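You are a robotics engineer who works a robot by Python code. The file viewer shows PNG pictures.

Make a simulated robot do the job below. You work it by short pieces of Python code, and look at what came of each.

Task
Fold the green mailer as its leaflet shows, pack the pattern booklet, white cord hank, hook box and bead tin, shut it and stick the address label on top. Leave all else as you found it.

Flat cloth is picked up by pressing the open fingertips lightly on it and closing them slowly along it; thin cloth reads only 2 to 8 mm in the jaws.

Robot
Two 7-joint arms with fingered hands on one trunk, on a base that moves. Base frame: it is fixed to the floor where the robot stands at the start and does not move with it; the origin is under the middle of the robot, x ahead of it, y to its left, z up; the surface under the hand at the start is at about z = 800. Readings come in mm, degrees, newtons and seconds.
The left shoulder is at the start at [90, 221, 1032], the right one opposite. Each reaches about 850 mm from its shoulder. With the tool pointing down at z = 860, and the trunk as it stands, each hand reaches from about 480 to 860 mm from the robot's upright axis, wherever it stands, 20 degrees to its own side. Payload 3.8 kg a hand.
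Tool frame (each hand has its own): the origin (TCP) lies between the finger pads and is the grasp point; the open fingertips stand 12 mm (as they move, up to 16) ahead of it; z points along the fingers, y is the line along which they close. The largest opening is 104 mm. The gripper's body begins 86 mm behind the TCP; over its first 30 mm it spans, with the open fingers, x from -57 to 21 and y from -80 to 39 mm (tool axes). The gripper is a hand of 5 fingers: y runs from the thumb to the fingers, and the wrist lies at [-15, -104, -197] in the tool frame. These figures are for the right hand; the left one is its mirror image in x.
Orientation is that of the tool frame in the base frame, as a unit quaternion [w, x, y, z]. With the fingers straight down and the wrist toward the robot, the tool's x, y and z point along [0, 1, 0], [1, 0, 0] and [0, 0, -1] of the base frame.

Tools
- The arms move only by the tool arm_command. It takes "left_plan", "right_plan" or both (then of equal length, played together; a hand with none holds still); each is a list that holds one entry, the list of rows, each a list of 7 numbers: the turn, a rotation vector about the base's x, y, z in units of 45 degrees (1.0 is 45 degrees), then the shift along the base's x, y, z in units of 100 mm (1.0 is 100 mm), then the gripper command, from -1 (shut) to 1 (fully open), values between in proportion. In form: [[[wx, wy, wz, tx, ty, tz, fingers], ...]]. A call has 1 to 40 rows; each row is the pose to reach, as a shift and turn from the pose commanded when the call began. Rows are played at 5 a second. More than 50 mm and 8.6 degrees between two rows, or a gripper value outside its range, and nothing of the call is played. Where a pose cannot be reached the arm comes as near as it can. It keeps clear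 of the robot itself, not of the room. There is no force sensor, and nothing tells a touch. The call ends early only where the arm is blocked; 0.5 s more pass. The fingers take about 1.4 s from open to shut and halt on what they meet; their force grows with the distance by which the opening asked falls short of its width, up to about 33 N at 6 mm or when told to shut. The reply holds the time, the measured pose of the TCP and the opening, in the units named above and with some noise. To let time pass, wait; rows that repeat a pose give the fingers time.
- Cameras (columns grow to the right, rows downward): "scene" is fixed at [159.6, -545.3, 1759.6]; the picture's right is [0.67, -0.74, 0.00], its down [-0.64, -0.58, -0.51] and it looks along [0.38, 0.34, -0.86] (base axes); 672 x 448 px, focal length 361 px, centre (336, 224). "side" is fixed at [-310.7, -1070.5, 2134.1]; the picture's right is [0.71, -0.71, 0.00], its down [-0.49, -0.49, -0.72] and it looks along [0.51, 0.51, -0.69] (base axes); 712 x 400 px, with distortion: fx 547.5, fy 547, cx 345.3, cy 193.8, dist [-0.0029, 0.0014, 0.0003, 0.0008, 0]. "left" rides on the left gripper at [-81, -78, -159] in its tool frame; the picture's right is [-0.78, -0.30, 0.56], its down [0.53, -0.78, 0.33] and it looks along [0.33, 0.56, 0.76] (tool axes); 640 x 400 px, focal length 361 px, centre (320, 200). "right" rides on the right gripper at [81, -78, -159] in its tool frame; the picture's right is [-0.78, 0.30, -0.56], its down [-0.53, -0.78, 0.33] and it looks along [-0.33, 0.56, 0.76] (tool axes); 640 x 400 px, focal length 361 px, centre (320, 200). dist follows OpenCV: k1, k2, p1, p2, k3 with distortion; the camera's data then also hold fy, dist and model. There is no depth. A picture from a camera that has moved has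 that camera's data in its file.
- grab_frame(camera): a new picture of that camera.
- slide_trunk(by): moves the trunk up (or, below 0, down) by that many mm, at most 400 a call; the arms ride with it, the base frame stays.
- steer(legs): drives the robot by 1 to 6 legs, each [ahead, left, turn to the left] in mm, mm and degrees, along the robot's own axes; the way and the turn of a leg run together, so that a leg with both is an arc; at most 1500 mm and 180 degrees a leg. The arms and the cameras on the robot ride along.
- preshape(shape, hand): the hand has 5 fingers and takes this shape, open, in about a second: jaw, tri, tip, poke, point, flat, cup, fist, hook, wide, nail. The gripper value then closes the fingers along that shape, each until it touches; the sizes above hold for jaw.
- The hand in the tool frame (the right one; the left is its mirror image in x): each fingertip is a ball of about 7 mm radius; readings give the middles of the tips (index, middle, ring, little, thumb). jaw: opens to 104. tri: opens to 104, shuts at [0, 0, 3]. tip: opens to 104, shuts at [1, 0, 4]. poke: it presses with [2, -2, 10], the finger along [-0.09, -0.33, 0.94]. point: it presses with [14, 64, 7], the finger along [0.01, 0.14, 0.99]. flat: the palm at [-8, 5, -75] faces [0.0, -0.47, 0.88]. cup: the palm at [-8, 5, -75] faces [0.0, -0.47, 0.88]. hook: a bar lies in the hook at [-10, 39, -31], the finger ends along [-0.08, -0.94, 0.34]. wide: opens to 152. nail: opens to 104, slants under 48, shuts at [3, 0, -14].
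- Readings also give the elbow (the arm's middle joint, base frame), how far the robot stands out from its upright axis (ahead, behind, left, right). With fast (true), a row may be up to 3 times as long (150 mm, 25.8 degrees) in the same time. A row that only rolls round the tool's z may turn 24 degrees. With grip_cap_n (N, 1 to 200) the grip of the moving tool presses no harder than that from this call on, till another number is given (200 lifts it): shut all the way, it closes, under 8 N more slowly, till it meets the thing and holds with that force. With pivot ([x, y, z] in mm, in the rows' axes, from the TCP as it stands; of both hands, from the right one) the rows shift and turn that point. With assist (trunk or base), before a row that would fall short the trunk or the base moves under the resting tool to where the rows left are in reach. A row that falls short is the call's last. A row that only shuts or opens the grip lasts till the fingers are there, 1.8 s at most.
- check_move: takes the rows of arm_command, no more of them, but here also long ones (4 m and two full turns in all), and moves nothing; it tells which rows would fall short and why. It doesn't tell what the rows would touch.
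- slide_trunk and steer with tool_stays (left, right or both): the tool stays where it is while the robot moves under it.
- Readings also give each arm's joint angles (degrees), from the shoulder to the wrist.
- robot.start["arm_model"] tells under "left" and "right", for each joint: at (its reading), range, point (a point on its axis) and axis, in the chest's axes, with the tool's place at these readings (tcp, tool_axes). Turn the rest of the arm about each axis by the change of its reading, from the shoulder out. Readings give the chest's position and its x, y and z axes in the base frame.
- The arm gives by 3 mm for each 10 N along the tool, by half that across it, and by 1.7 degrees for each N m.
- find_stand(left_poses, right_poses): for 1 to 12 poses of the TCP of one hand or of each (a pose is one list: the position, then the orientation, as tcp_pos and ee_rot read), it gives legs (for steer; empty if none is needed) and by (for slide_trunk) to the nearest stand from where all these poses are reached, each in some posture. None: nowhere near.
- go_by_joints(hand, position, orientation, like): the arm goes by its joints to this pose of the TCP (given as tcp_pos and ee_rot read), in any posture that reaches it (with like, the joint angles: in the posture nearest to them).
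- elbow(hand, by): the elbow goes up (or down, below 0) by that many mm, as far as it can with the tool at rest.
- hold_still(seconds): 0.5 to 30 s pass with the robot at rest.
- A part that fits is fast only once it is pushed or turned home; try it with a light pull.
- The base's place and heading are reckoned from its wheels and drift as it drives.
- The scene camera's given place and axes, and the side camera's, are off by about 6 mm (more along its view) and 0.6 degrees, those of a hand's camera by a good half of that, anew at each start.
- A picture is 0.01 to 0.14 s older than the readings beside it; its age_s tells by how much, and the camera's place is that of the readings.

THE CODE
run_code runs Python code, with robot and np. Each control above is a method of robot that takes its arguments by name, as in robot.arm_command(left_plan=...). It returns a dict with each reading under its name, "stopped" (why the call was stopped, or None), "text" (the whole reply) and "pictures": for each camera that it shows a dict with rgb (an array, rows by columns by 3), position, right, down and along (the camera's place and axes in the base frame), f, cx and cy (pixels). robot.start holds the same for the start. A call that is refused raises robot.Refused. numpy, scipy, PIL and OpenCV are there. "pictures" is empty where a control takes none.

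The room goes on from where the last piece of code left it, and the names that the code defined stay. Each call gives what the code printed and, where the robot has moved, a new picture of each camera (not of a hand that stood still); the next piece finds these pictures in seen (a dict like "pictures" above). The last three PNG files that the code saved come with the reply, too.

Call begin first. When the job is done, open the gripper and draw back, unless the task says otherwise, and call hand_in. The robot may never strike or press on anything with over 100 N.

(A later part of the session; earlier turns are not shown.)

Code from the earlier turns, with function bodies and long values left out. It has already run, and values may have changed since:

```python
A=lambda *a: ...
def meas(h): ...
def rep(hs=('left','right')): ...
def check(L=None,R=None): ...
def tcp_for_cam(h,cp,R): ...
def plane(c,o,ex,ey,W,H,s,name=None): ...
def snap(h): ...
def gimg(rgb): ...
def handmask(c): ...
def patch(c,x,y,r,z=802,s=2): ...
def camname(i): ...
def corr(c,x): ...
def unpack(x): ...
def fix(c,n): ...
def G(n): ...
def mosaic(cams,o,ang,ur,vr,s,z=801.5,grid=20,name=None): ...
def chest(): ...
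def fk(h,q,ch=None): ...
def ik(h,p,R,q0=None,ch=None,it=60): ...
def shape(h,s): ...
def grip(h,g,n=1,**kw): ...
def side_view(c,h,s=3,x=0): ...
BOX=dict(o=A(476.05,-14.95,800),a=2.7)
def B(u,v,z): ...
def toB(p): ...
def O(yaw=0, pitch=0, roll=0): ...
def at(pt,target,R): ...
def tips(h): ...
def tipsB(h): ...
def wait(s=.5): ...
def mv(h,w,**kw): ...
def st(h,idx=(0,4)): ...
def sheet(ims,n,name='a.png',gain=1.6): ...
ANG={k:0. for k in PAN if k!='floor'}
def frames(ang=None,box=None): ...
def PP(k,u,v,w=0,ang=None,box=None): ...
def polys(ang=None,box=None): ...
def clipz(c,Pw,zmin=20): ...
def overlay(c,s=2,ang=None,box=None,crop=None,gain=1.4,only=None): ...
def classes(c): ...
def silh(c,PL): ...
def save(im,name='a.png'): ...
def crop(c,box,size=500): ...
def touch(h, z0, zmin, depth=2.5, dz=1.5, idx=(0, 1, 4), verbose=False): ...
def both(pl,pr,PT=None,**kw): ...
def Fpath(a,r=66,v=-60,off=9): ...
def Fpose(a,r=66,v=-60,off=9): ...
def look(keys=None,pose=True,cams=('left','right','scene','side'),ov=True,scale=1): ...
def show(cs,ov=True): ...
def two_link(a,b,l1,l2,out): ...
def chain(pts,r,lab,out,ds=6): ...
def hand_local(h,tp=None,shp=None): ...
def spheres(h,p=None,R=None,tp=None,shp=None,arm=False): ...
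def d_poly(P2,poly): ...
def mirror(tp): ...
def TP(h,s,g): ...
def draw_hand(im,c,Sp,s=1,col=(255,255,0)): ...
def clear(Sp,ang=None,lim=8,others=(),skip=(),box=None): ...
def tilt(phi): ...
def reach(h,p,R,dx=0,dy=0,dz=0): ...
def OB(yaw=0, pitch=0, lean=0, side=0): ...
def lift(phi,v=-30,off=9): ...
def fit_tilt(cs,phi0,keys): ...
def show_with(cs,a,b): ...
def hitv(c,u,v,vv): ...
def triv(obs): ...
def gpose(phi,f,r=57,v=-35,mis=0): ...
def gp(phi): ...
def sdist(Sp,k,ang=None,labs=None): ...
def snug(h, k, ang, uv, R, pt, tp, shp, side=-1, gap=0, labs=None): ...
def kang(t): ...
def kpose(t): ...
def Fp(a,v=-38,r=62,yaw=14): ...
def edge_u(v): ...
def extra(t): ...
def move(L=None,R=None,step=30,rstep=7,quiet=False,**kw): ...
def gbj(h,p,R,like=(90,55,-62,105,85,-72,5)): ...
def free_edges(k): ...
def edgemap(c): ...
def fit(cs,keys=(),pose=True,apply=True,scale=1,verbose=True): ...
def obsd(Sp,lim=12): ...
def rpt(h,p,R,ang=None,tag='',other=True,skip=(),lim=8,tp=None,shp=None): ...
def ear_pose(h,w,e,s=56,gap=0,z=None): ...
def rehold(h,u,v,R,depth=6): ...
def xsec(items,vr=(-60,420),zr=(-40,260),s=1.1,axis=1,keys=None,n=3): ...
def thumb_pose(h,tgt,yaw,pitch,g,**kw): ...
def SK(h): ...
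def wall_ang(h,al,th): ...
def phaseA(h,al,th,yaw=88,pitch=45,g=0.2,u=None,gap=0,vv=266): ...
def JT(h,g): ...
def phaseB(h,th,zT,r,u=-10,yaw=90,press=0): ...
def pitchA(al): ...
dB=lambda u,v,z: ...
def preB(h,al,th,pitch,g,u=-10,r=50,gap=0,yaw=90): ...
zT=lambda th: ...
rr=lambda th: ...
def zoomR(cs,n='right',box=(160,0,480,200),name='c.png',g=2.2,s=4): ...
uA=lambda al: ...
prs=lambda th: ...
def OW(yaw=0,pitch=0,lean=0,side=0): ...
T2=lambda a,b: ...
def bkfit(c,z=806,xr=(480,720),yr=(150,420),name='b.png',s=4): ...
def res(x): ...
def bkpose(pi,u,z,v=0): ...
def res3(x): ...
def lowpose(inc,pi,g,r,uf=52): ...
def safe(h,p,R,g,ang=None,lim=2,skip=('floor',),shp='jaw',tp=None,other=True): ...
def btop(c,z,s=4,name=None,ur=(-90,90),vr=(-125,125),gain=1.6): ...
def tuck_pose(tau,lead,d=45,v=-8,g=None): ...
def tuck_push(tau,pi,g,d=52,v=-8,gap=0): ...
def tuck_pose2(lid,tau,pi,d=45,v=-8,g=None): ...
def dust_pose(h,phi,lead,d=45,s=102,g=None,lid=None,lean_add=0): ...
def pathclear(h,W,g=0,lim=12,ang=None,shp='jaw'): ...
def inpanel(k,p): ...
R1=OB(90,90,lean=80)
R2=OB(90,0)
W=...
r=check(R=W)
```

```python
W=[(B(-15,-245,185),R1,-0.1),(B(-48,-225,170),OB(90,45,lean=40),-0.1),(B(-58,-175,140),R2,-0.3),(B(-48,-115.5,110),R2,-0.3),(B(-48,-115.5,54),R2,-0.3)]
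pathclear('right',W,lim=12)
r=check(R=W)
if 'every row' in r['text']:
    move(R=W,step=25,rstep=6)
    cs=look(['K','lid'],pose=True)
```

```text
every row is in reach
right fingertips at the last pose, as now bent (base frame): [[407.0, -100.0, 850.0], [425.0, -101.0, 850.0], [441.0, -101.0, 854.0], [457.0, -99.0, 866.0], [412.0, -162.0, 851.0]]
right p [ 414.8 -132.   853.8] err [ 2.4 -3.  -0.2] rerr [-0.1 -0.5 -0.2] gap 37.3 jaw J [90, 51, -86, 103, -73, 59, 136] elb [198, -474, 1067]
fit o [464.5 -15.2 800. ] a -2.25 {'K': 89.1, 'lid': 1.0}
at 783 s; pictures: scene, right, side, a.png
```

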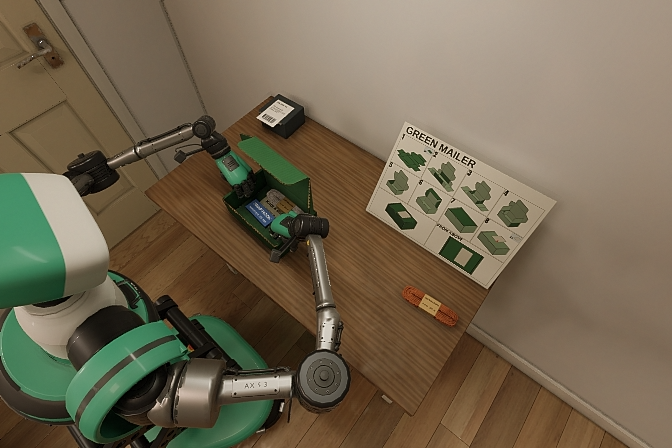

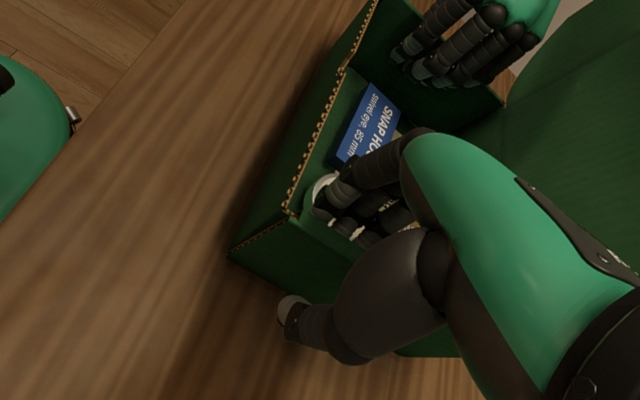

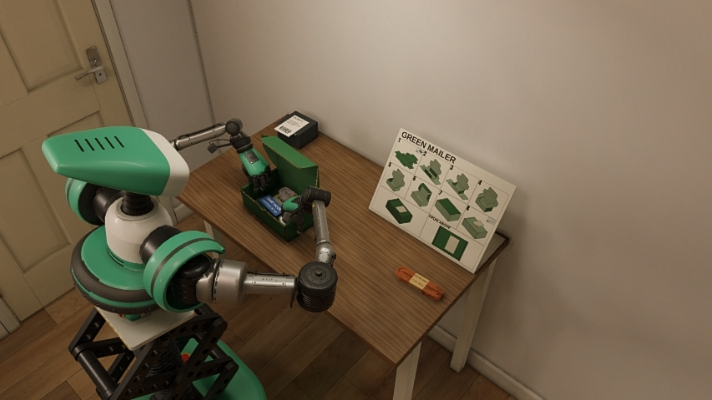

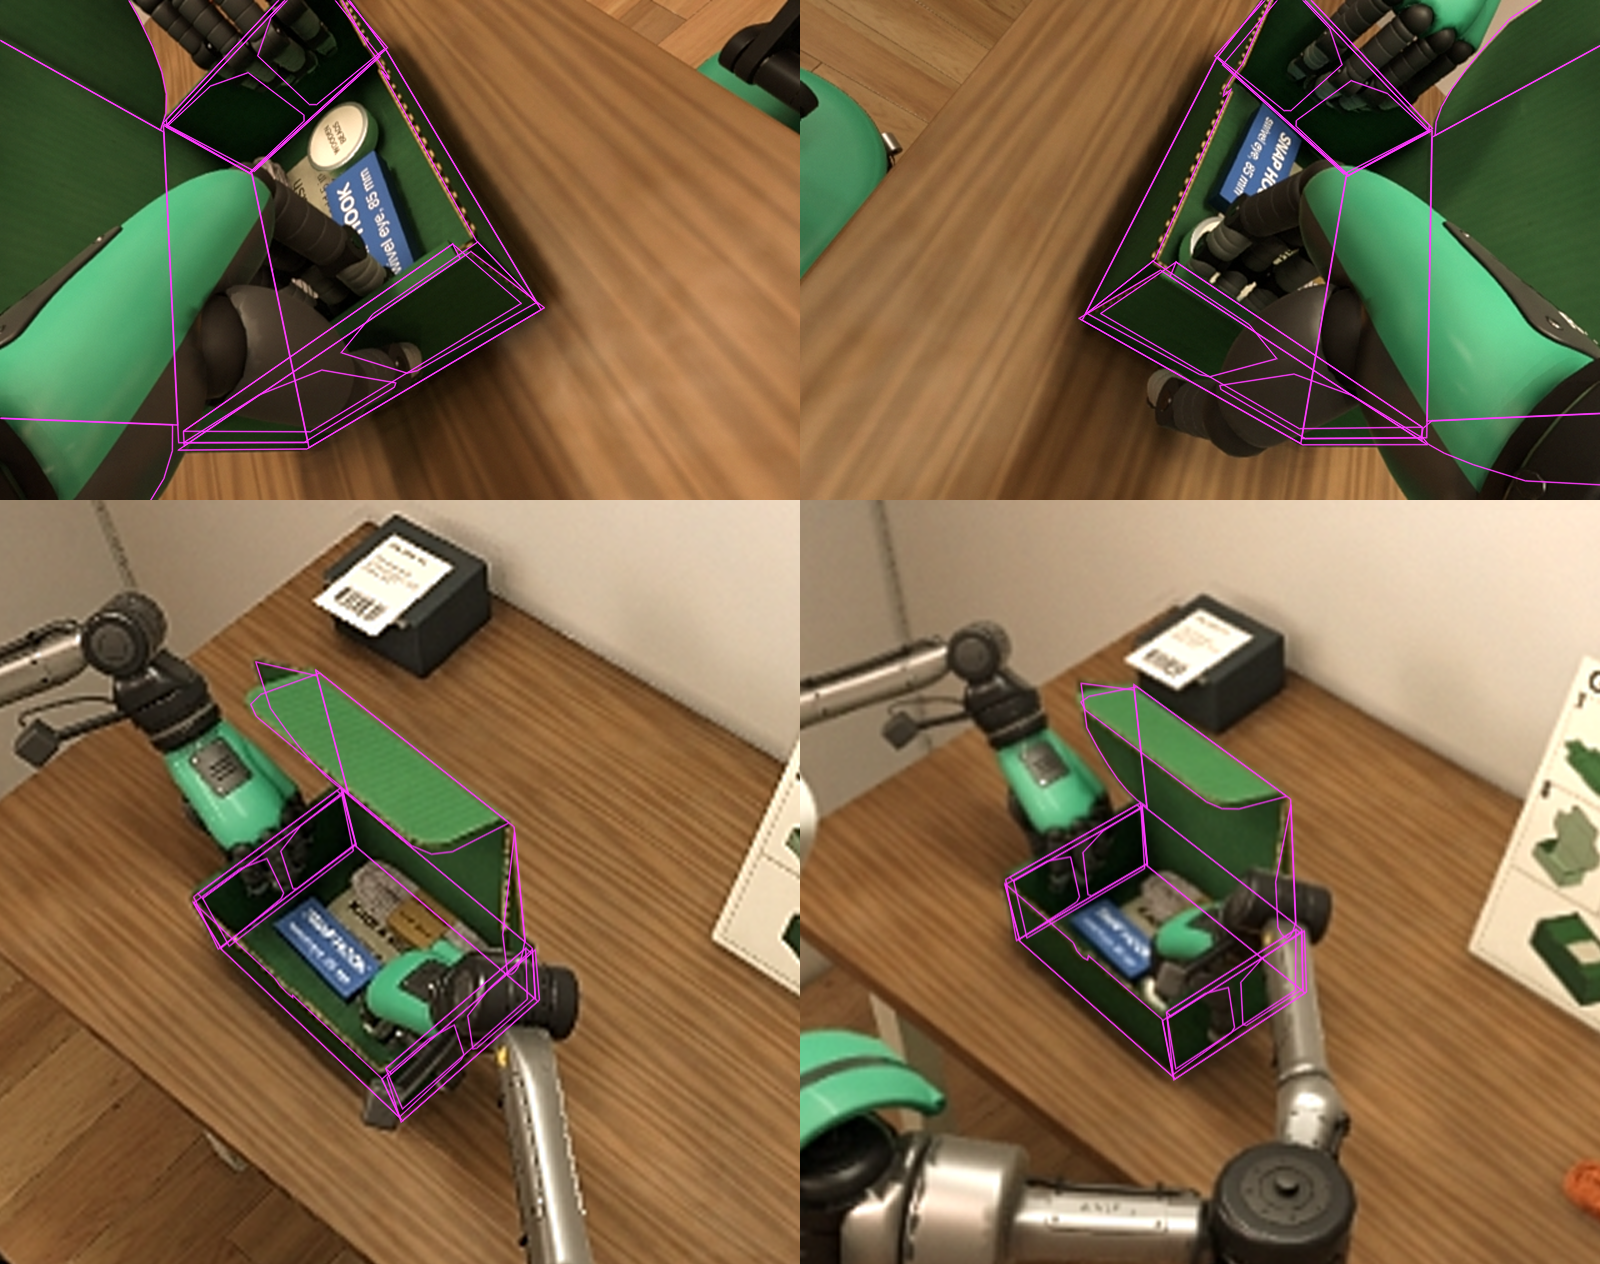

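```python
grip('left',-0.3,2)
move(R=(B(-48,-113.5,54),R2,-0.3),quiet=True)
grip('right',-1,1,grip_cap_n=16); rep(['right'])
ANG['dL']=5
RL2=OB(-90,0); RL1=OB(-90,90,lean=80)
pa,Ra,_=dust_pose('left',5,-5,d=135)
W=[(B(-25,115.5,110),RL2,-0.3),(B(-30,175,140),RL2,-0.3),(B(-10,235,170),OB(-90,45,lean=40),-0.1),(B(45,250,185),RL1,0),(pa,Ra,0)]
pathclear('left',W,lim=12)
W2=[dust_pose('left',4,2,d=45,g=0)]+[dust_pose('left',phi,lead,g=-1) for phi,lead in [(6,10),(10,18),(20,18),(30,14),(40,8),(60,0),(70,-5),(86,-13)]]
r=check(L=W+W2)
```

```text
right p [ 414.9 -127.9  852.5] err [ 2.8 -1.2 -1.5] rerr [-0.  -0.5  0.3] gap 5.2 jaw J [90, 51, -86, 103, -73, 59, 136] elb [197, -473, 1070]
every row is in reach
left fingertips at the last pose, as now bent (base frame): [[512.0, 117.0, 988.0], [512.0, 117.0, 971.0], [508.0, 119.0, 955.0], [498.0, 125.0, 939.0], [494.0, 69.0, 982.0]]
at 787 s; pictures: scene, right, left, side
```

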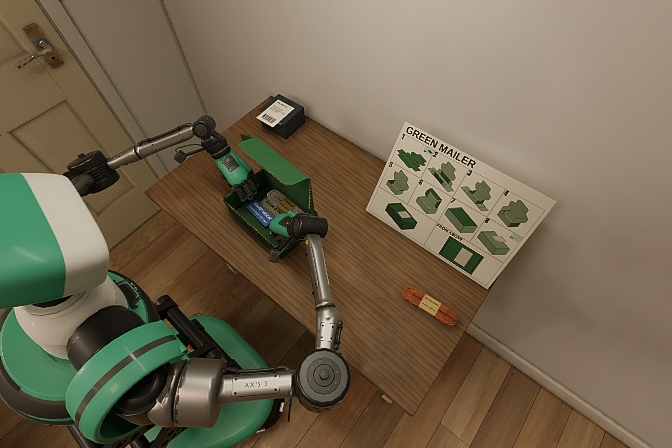

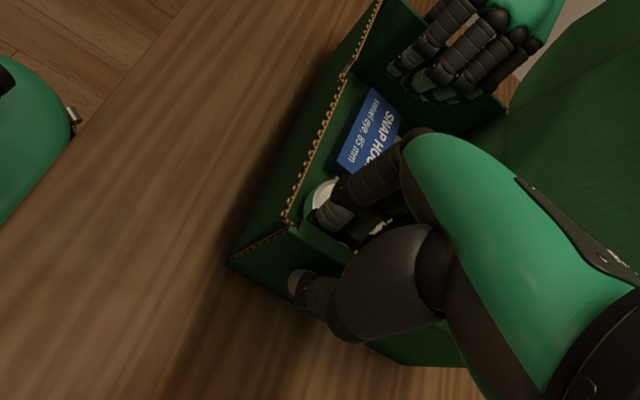

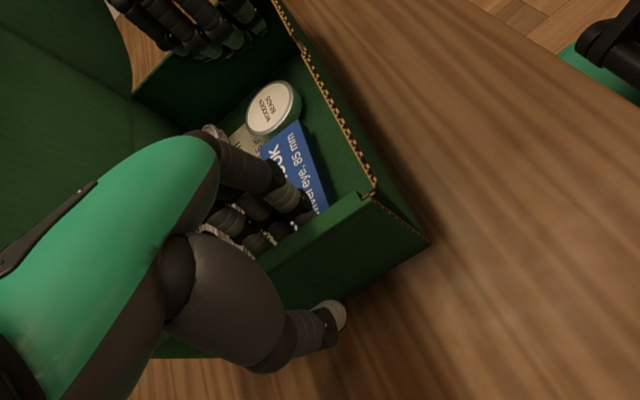

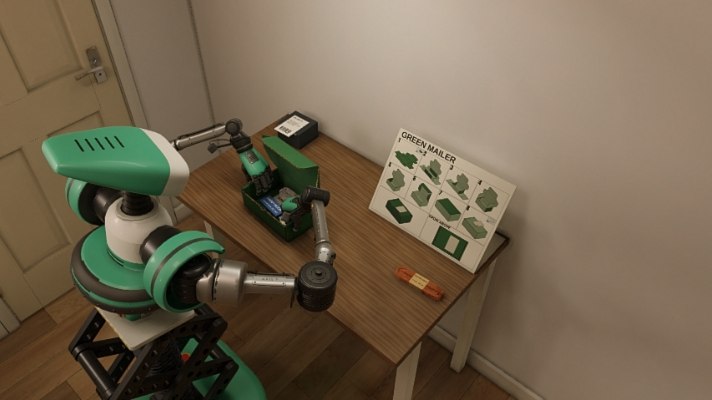

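```python
W[0]=(B(-38,115.5,108),RL2,-0.3); W[1]=(B(-40,180,135),RL2,-0.3)
pathclear('left',W,lim=12)
move(L=W,step=25,rstep=6)
cs=look(['K','lid','dL','dR','tuck'],pose=True)
```

```text
left p [541.2 226.4 983.3] err [ 1.3 -0.6  0.8] rerr [-0.  -0.1  0.2] gap 51.4 jaw J [37, 50, -13, 76, 135, -57, 9] elb [118, 394, 942]
fit o [467.6 -17.4 800. ] a -3.67 {'K': 90.4, 'lid': -0.0, 'dL': 7.4, 'dR': 53.3, 'tuck': 69.0}
at 793 s; pictures: scene, left, side, a.png
```

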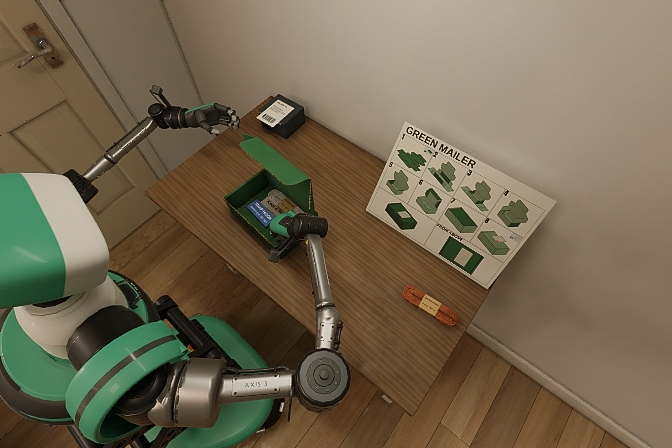

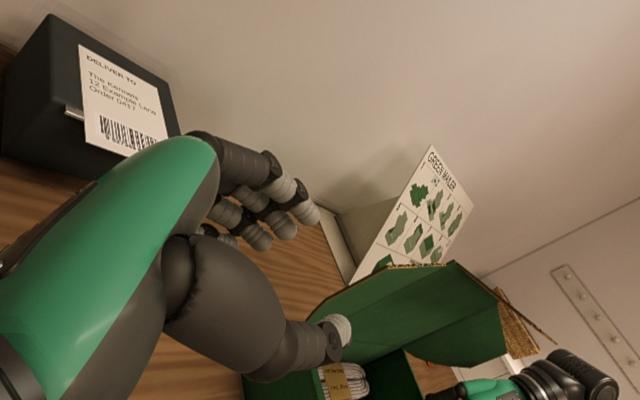

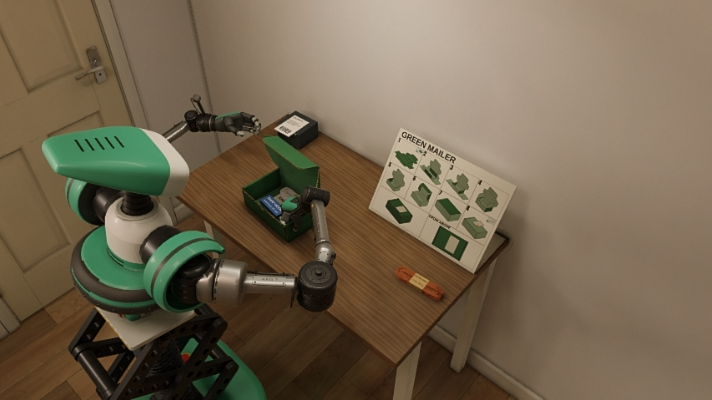

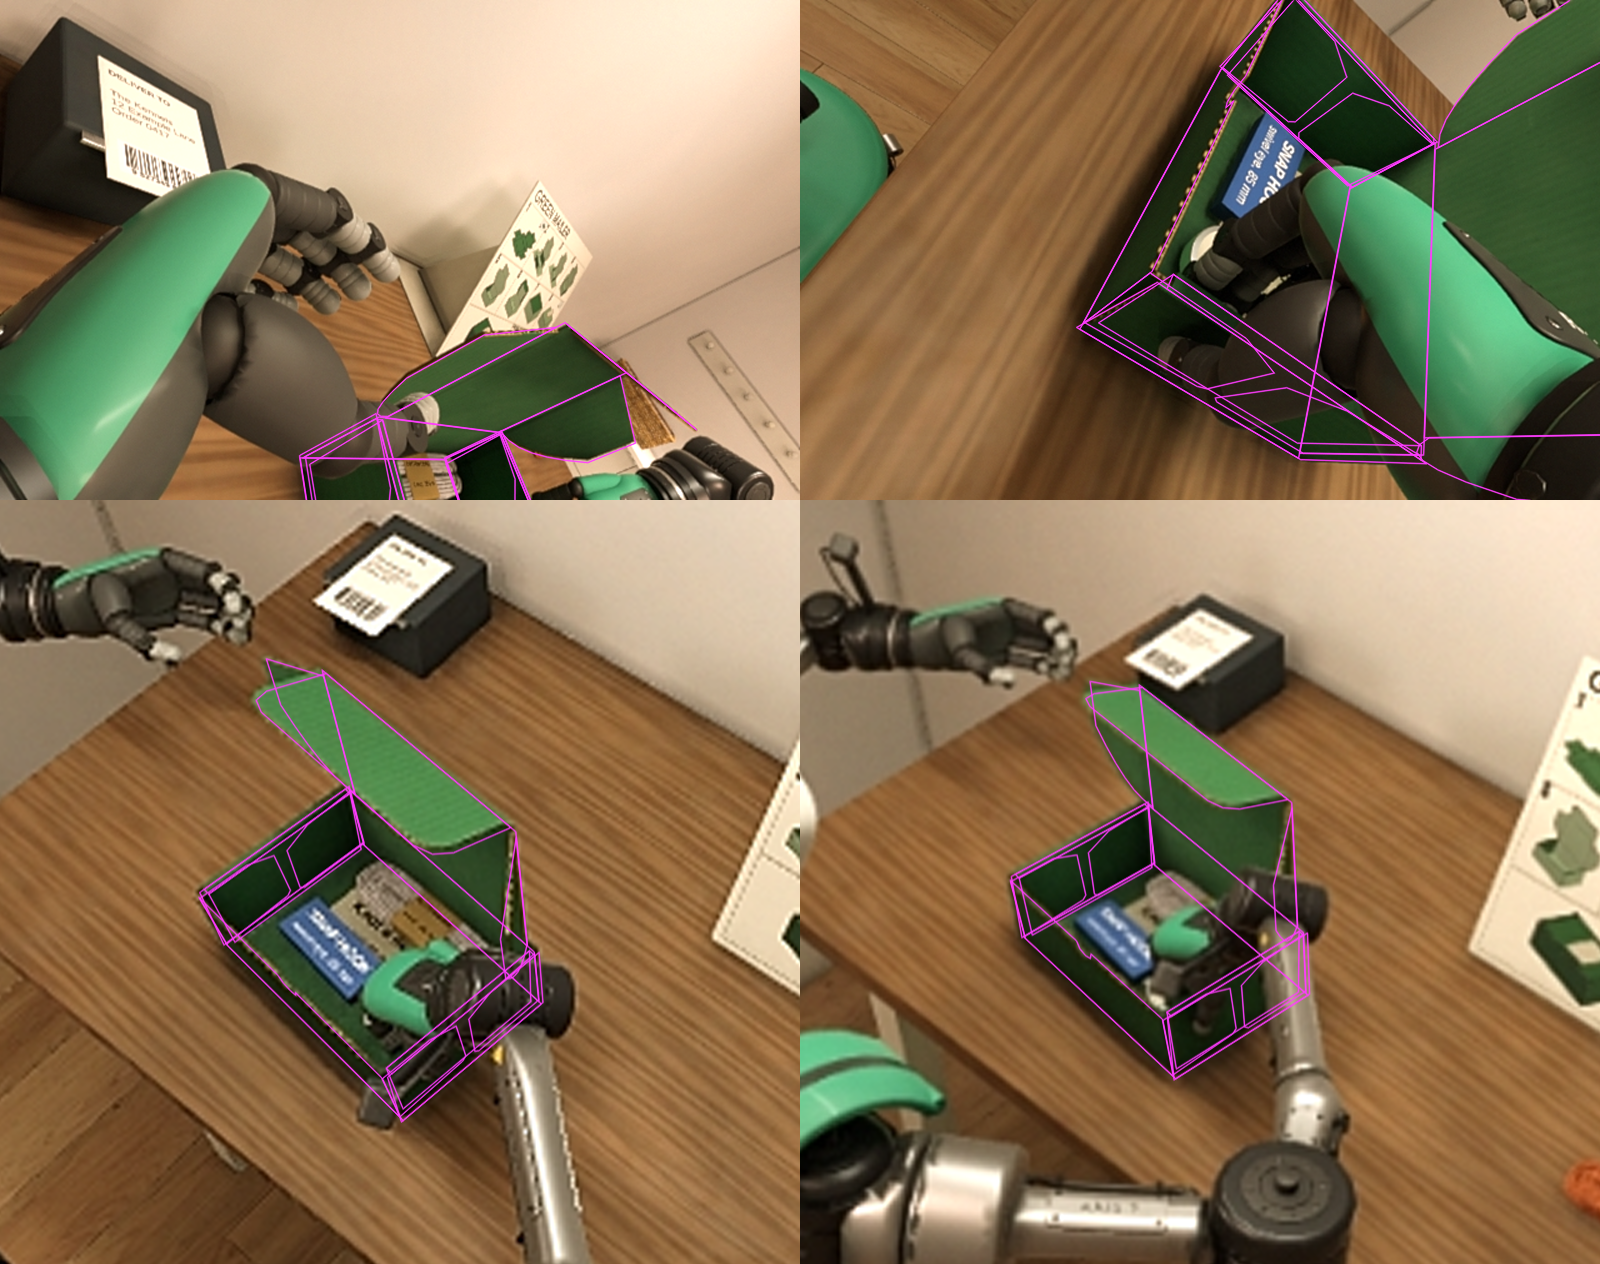

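```python
ANG['K']=89; ANG['lid']=1.4
W=[dust_pose('left',6,0,d=80,g=0),dust_pose('left',6,2,d=45,g=0)]
move(L=W,step=20)
grip('left',-1,1,grip_cap_n=28); rep(['left'])
move(L=[dust_pose('left',phi,lead,g=-1) for phi,lead in [(7,10),(11,18),(21,17),(30,12)]],step=6,rstep=4)
ANG['dL']=32
cs=look(['K','lid','dL'],pose=False)
p,R=meas('left'); print(inpanel('dL',p+R.apply(A(0,0,3))).round(1))
```

```text
left p [550.1 132.2 981.2] err [ 0.6 -0.7 -1.2] rerr [-0.   0.1 -0.3] gap 51.4 jaw J [34, 48, -20, 92, 127, -34, 18] elb [112, 387, 926]
left p [550.5 132.1 981.6] err [ 1.  -0.8 -0.8] rerr [ 0.2 -0.2 -0.1] gap 0.0 jaw J [34, 48, -20, 92, 127, -34, 17] elb [114, 391, 928]
left p [530.7 127.9 983.2] err [1.  0.3 0.9] rerr [ 0.5 -0.3  0.1] gap 0.0 jaw J [53, 71, -62, 122, 146, 36, 14] elb [100, 446, 1026]
fit o [467.6 -17.4 800. ] a -3.67 {'K': 93.4, 'lid': -6.4, 'dL': 32.7}
[257.9 152.2  -3.1]
at 800 s; pictures: scene, left, side, a.png
```

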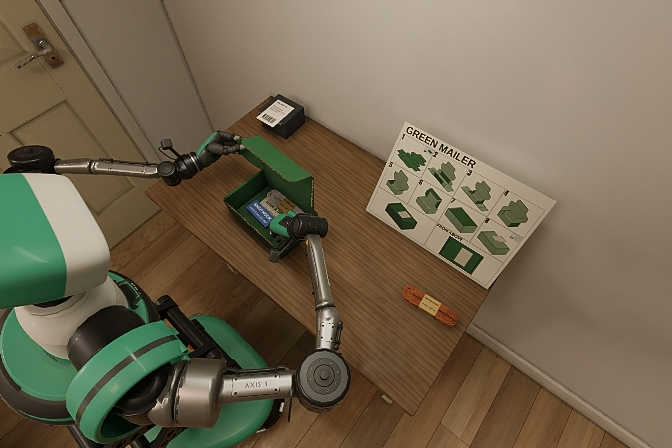

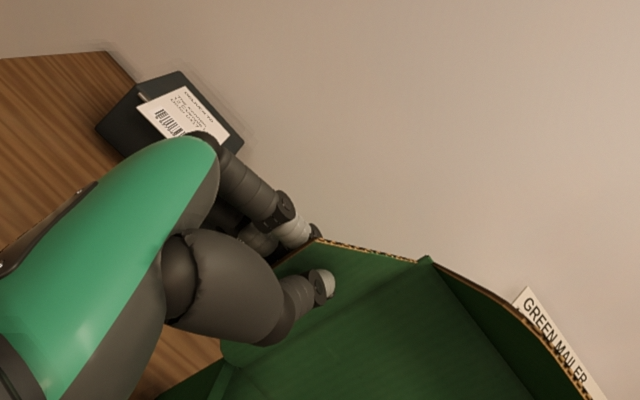

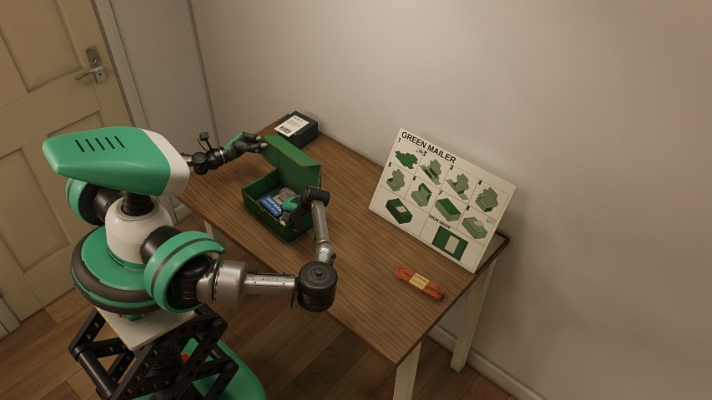

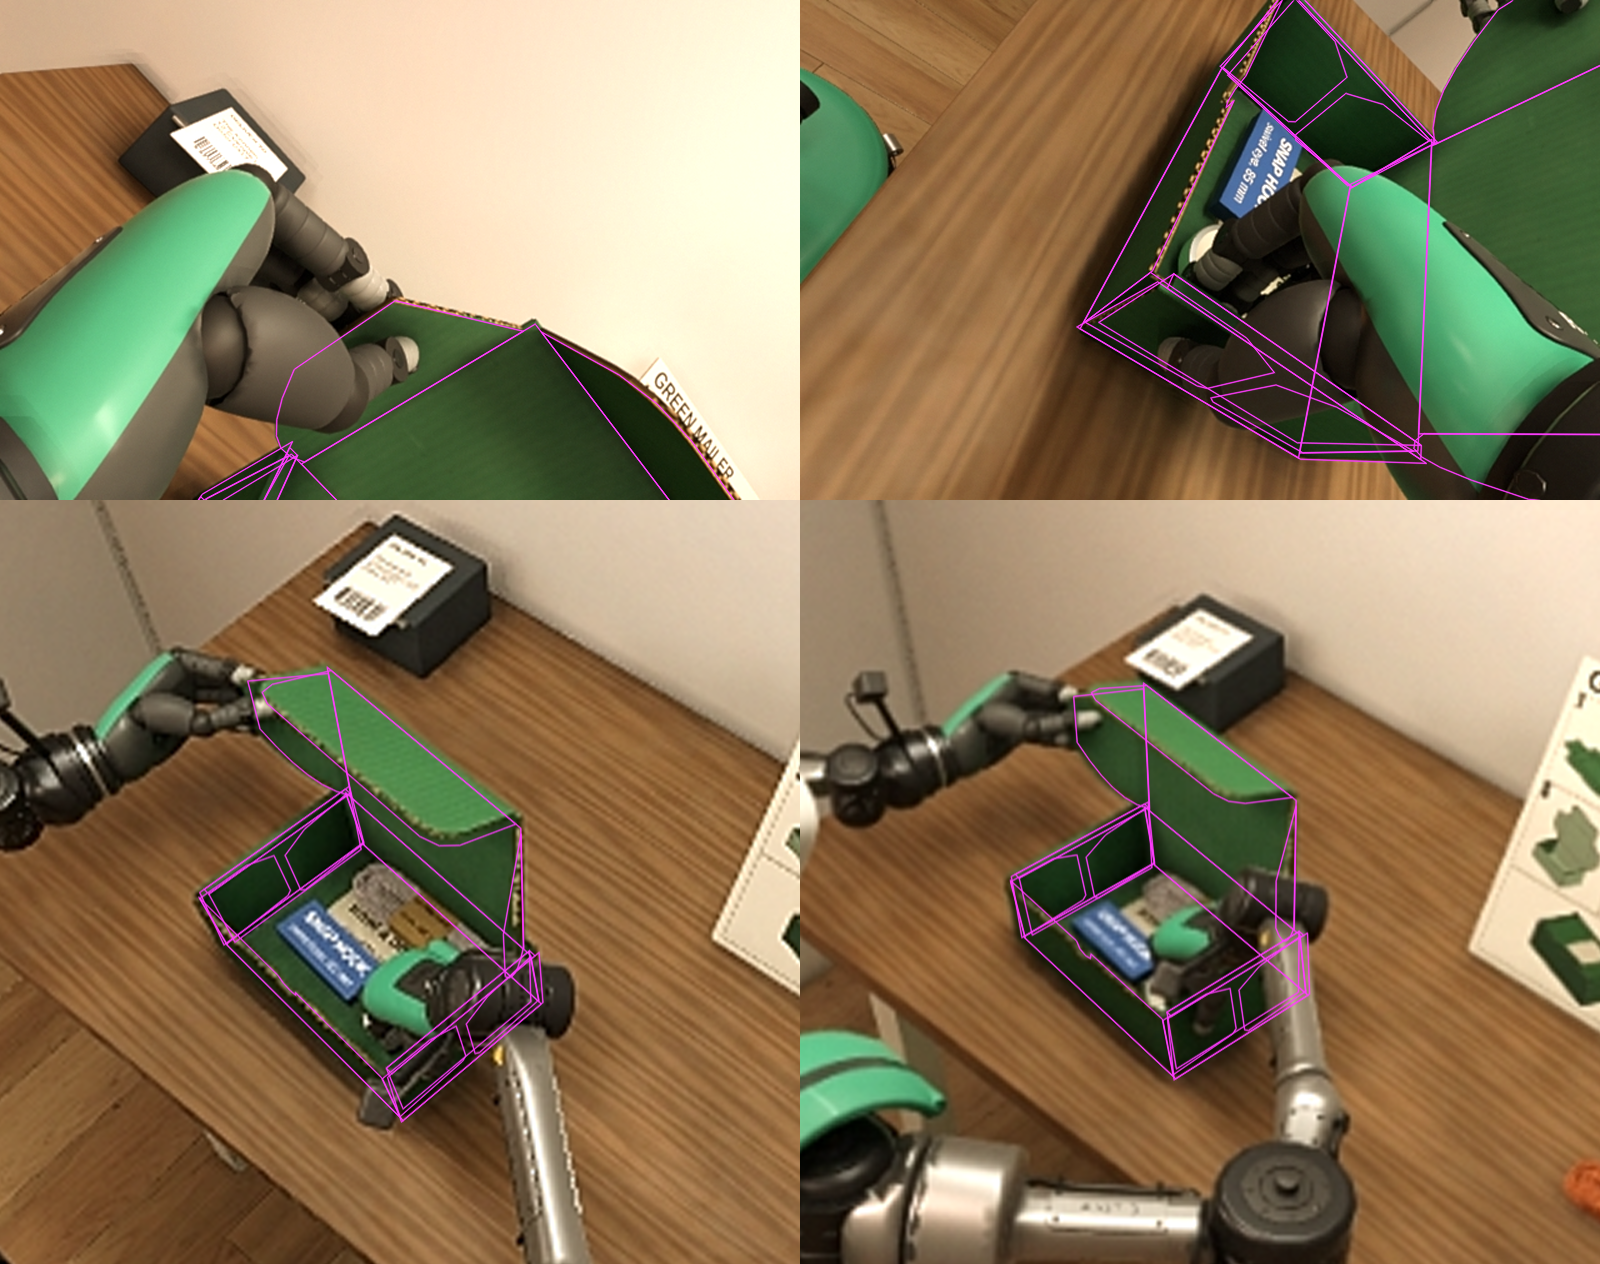

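```python
ANG['K']=89; ANG['lid']=1.0
W=[dust_pose('left',phi,lead,g=-1,d=46,s=101) for phi,lead in [(40,7),(50,3),(60,-1),(70,-6),(78,-10),(86,-14)]]
for w,phi in zip(W,[40,50,60,70,78,86]): rpt('left',w[0],w[1],ang={'dL':phi},tp=JT('left',-1),shp='jaw',lim=25,skip=('dL',))
r=check(L=W)
if 'every row' in r['text']:
    move(L=W,step=8,rstep=4)
    ANG['dL']=85
    cs=look(['K','lid','dL'],pose=True)
```

```text
ok[-47, 126, 27, 125, 150, 63, 46]  
 ok[13, 36, -18, 128, -23, -40, 144]  
 NO63[-66, 121, 59, 130, -20, -79, 172]  
 NO81[-66, 126, 62, 131, -17, -90, 172]  
 ok[15, 21, -27, 128, -45, -57, 144]  
 ok[16, 18, -30, 127, -50, -62, 145]  
every row is in reach
left fingertips at the last pose, as now bent (base frame): [[510.0, 93.0, 987.0], [508.0, 92.0, 969.0], [506.0, 93.0, 954.0], [495.0, 99.0, 939.0], [503.0, 82.0, 982.0]]
left p [505.2  93.7 980.6] err [ 1.3  1.5 -0.9] rerr [ 0.3 -0.2  0.2] gap 0.0 jaw J [53, 47, -68, 127, 146, 88, -6] elb [161, 377, 946]
fit o [469.6 -19.7 800. ] a -5.33 {'K': 91.4, 'lid': 1.1, 'dL': 85.1}
at 803 s; pictures: scene, left, side, a.png
```

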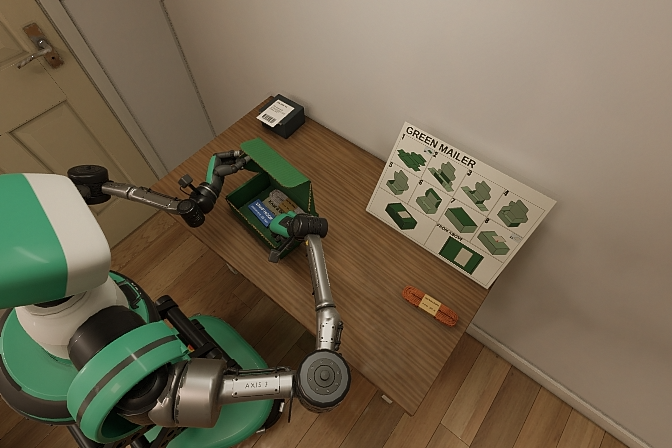

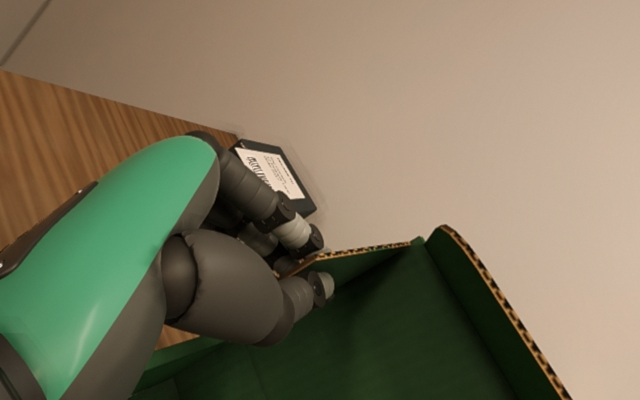

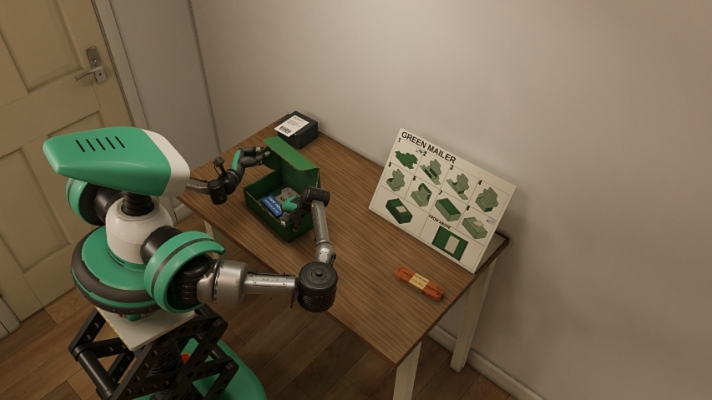

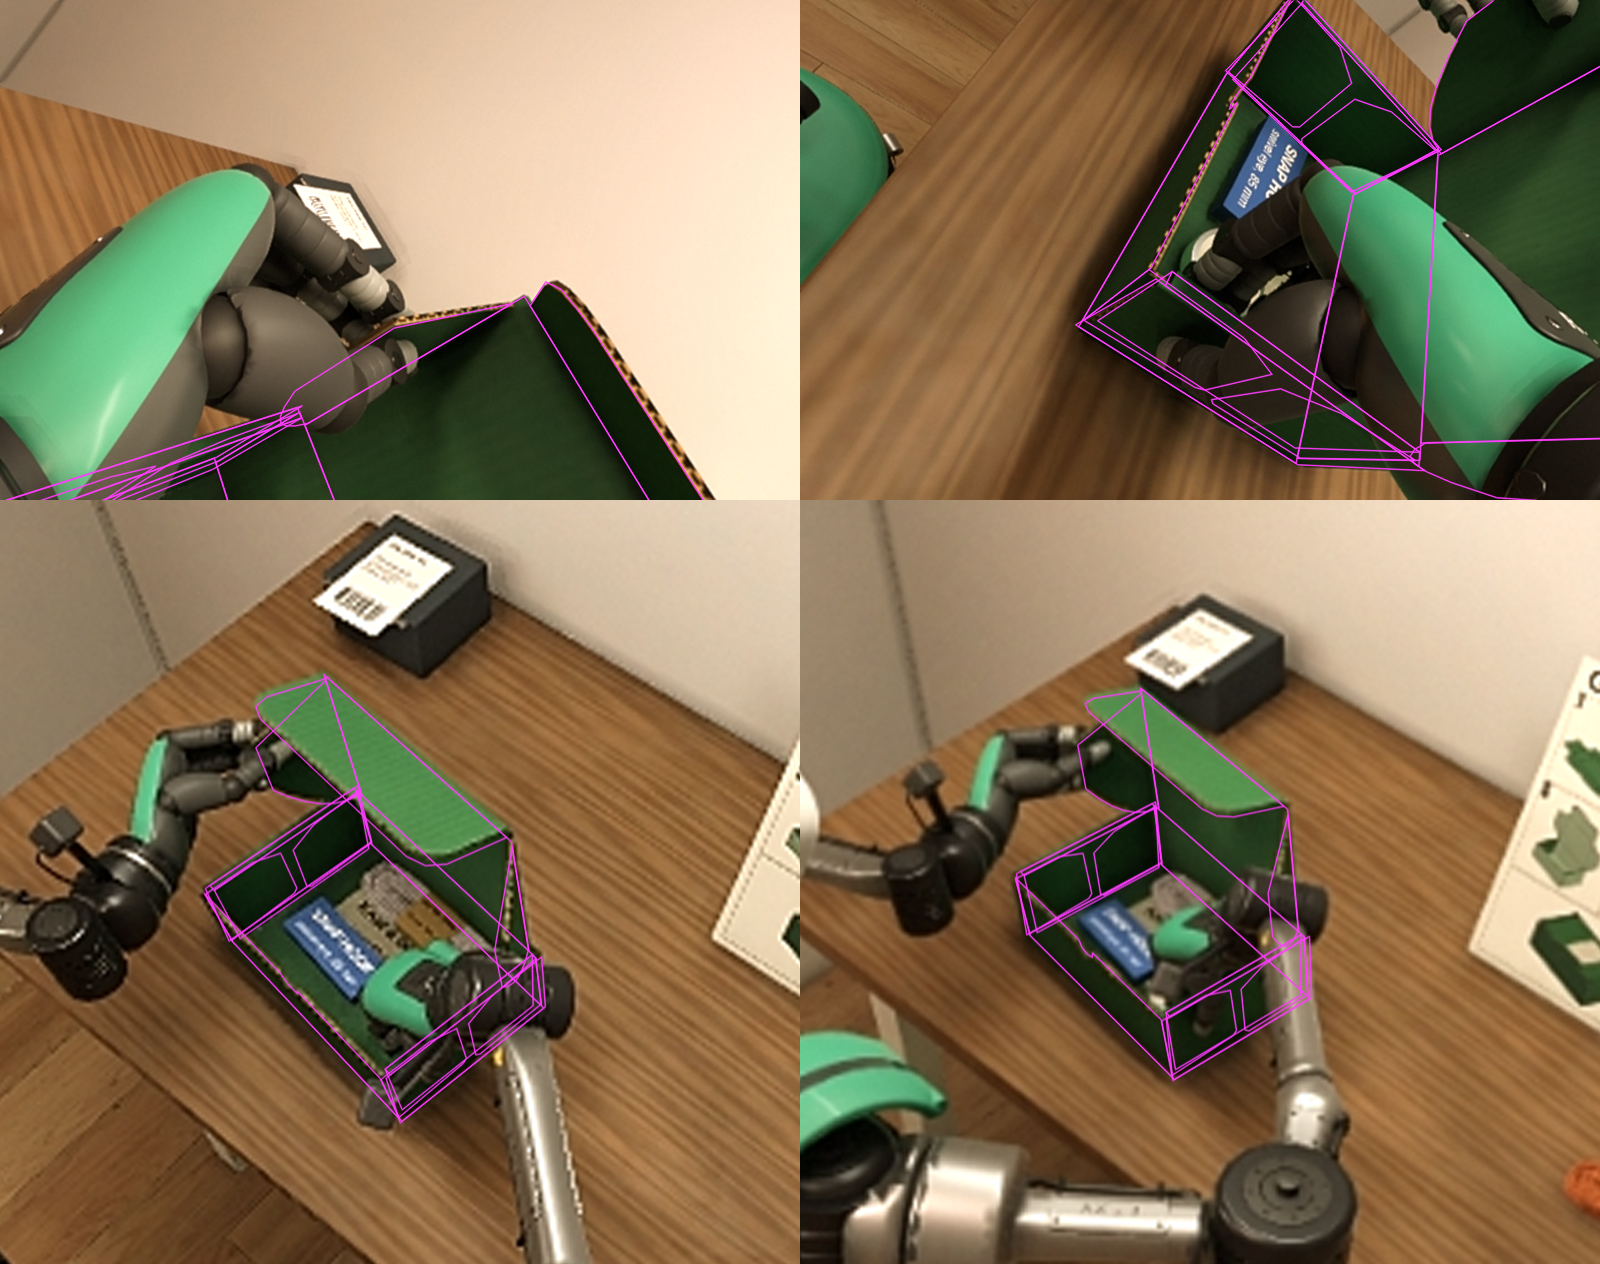

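```python
BOX['o']=A(467.6,-17.4,800); BOX['a']=-3.67; ANG['K']=89; ANG['lid']=1.0
move(L=[dust_pose('left',phi,lead,g=-1,d=46,s=101) for phi,lead in [(70,-8),(55,-8)]],step=8,rstep=4)
grip('left',-0.1,2)
ANG['dL']=53
W=[dust_pose('left',53,-10,g=-0.1,d=80,s=100),dust_pose('left',48,-20,g=-0.1,d=118,s=100)]
move(L=W,step=20)
cs=look(['K','lid','dL','dR','tuck'],pose=True)
def corner_pose(h,lam,phi,s=108,d=42,pitch=55,g=-0.08,off=7.75):
    sg=-1 if h=='right' else 1; k='dR' if h=='right' else 'dL'
    ang={k:phi,'lid':lam+90-ANG['K']}
    R=OB(-sg*90,pitch,lean=90-lam)
    return at(A(*JT(h,g)[4]),PP(k,156+s,sg*(107.5+d),-off,ang=ang),R),R,g
for h in ('left','right'):
  for lam,phi,off in [(0,52,25),(0,52,7.75),(5,72,7.75),(10,93,7.75),(30,93,7.75),(45,93,7.75),(55,92,7.75)]:
    p,R,g=corner_pose(h,lam,phi,off=off)
    rpt(h,p,R,ang={'dL':phi,'dR':phi,'lid':lam+90-ANG['K']},tag=f'{h} {lam} {phi} {toB(p).round(0)}',tp=JT(h,g),shp='jaw',lim=14,other=False)
```

```text
left p [515.4 115.1 981.7] err [ 1.2 -0.7  0.2] rerr [ 0.3 -0.1  0.2] gap 0.0 jaw J [52, 69, -64, 127, 149, 47, 8] elb [100, 442, 1017]
left p [470.6 174.  979. ] err [ 2.1  2.  -1.5] rerr [ 0.2 -0.  -0.1] gap 46.4 jaw J [45, 90, -59, 124, 98, 22, 68] elb [34, 470, 1089]
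fit o [468.8 -18.4 800. ] a -4.67 {'K': 90.2, 'lid': 1.0, 'dL': 51.8, 'dR': 51.8, 'tuck': 71.2}
left 0 52 [ 85. 138. 189.] NO22[74, 24, -29, 33, 126, -96, 1]  
left 0 52 [ 75. 124. 189.] NO1[83, 16, -26, 11, 118, -103, -8] index-lid-:13 middle-lid-:13 index-dL-:13 middle-dL-:13 thumb-dL-:-1 
left 5 72 [ 56. 113. 187.] ok[71, 25, -34, 38, 131, -93, -4] index-lid-:4 middle-lid-:4 ring-lid-:7 index-dL+:11 middle-dL+:11 ring-dL+:12 thumb-dL-:-1 
left 10 93 [ 42.  98. 184.] ok[66, 27, -32, 49, 131, -89, -5] index-lid-:-1 middle-lid-:-1 ring-lid-:2 little-lid-:10 thumb-dL-:-1 
left 30 93 [  9.  98. 166.] ok[57, 32, -29, 62, 133, -85, -22] index-lid-:-1 middle-lid-:-1 ring-lid-:2 little-lid-:10 thumb-dL-:-1 
left 45 93 [-11.  98. 146.] ok[52, 34, -27, 69, 133, -84, -37] index-lid-:-1 middle-lid-:-1 ring-lid-:2 little-lid-:10 thumb-dL-:-1 
left 55 92 [-21.  99. 130.] ok[48, 35, -26, 72, 134, -83, -48] index-lid-:-1 middle-lid-:-1 ring-lid-:2 little-lid-:10 thumb-dL-:-1 
right 0 52 [  85. -138.  189.] ok[64, 27, -31, 52, 130, -80, 6]  
right 0 52 [  75. -124.  189.] ok[62, 28, -31, 57, 130, -77, 7] index-lid-:13 middle-lid-:13 index-dR-:13 middle-dR-:13 thumb-dR-:-1 
right 5 72 [  56. -113.  187.] ok[58, 30, -31, 65, 130, -73, 5] index-lid-:4 middle-lid-:4 ring-lid-:7 index-dR+:11 middle-dR+:11 ring-dR+:12 thumb-dR-:-1 
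right 10 93 [ 42. -98. 184.] ok[55, 31, -31, 71, 130, -70, 1] index-lid-:-1 middle-lid-:-1 ring-lid-:2 little-lid-:10 thumb-dR-:-1 
right 30 93 [  9. -98. 166.] ok[48, 34, -29, 81, 131, -67, -18] index-lid-:-1 middle-lid-:-1 ring-lid-:2 little-lid-:10 thumb-dR-:-1 
right 45 93 [-11. -98. 146.] ok[44, 36, -28, 86, 131, -65, -33] index-lid-:-1 middle-lid-:-1 ring-lid-:2 little-lid-:10 thumb-dR-:-1 
right 55 92 [-21. -99. 130.] ok[41, 37, -27, 88, 132, -64, -45] index-lid-:-1 middle-lid-:-1 ring-lid-:2 little-lid-:10 thumb-dR-:-1
at 808 s; pictures: scene, left, side, a.png
```

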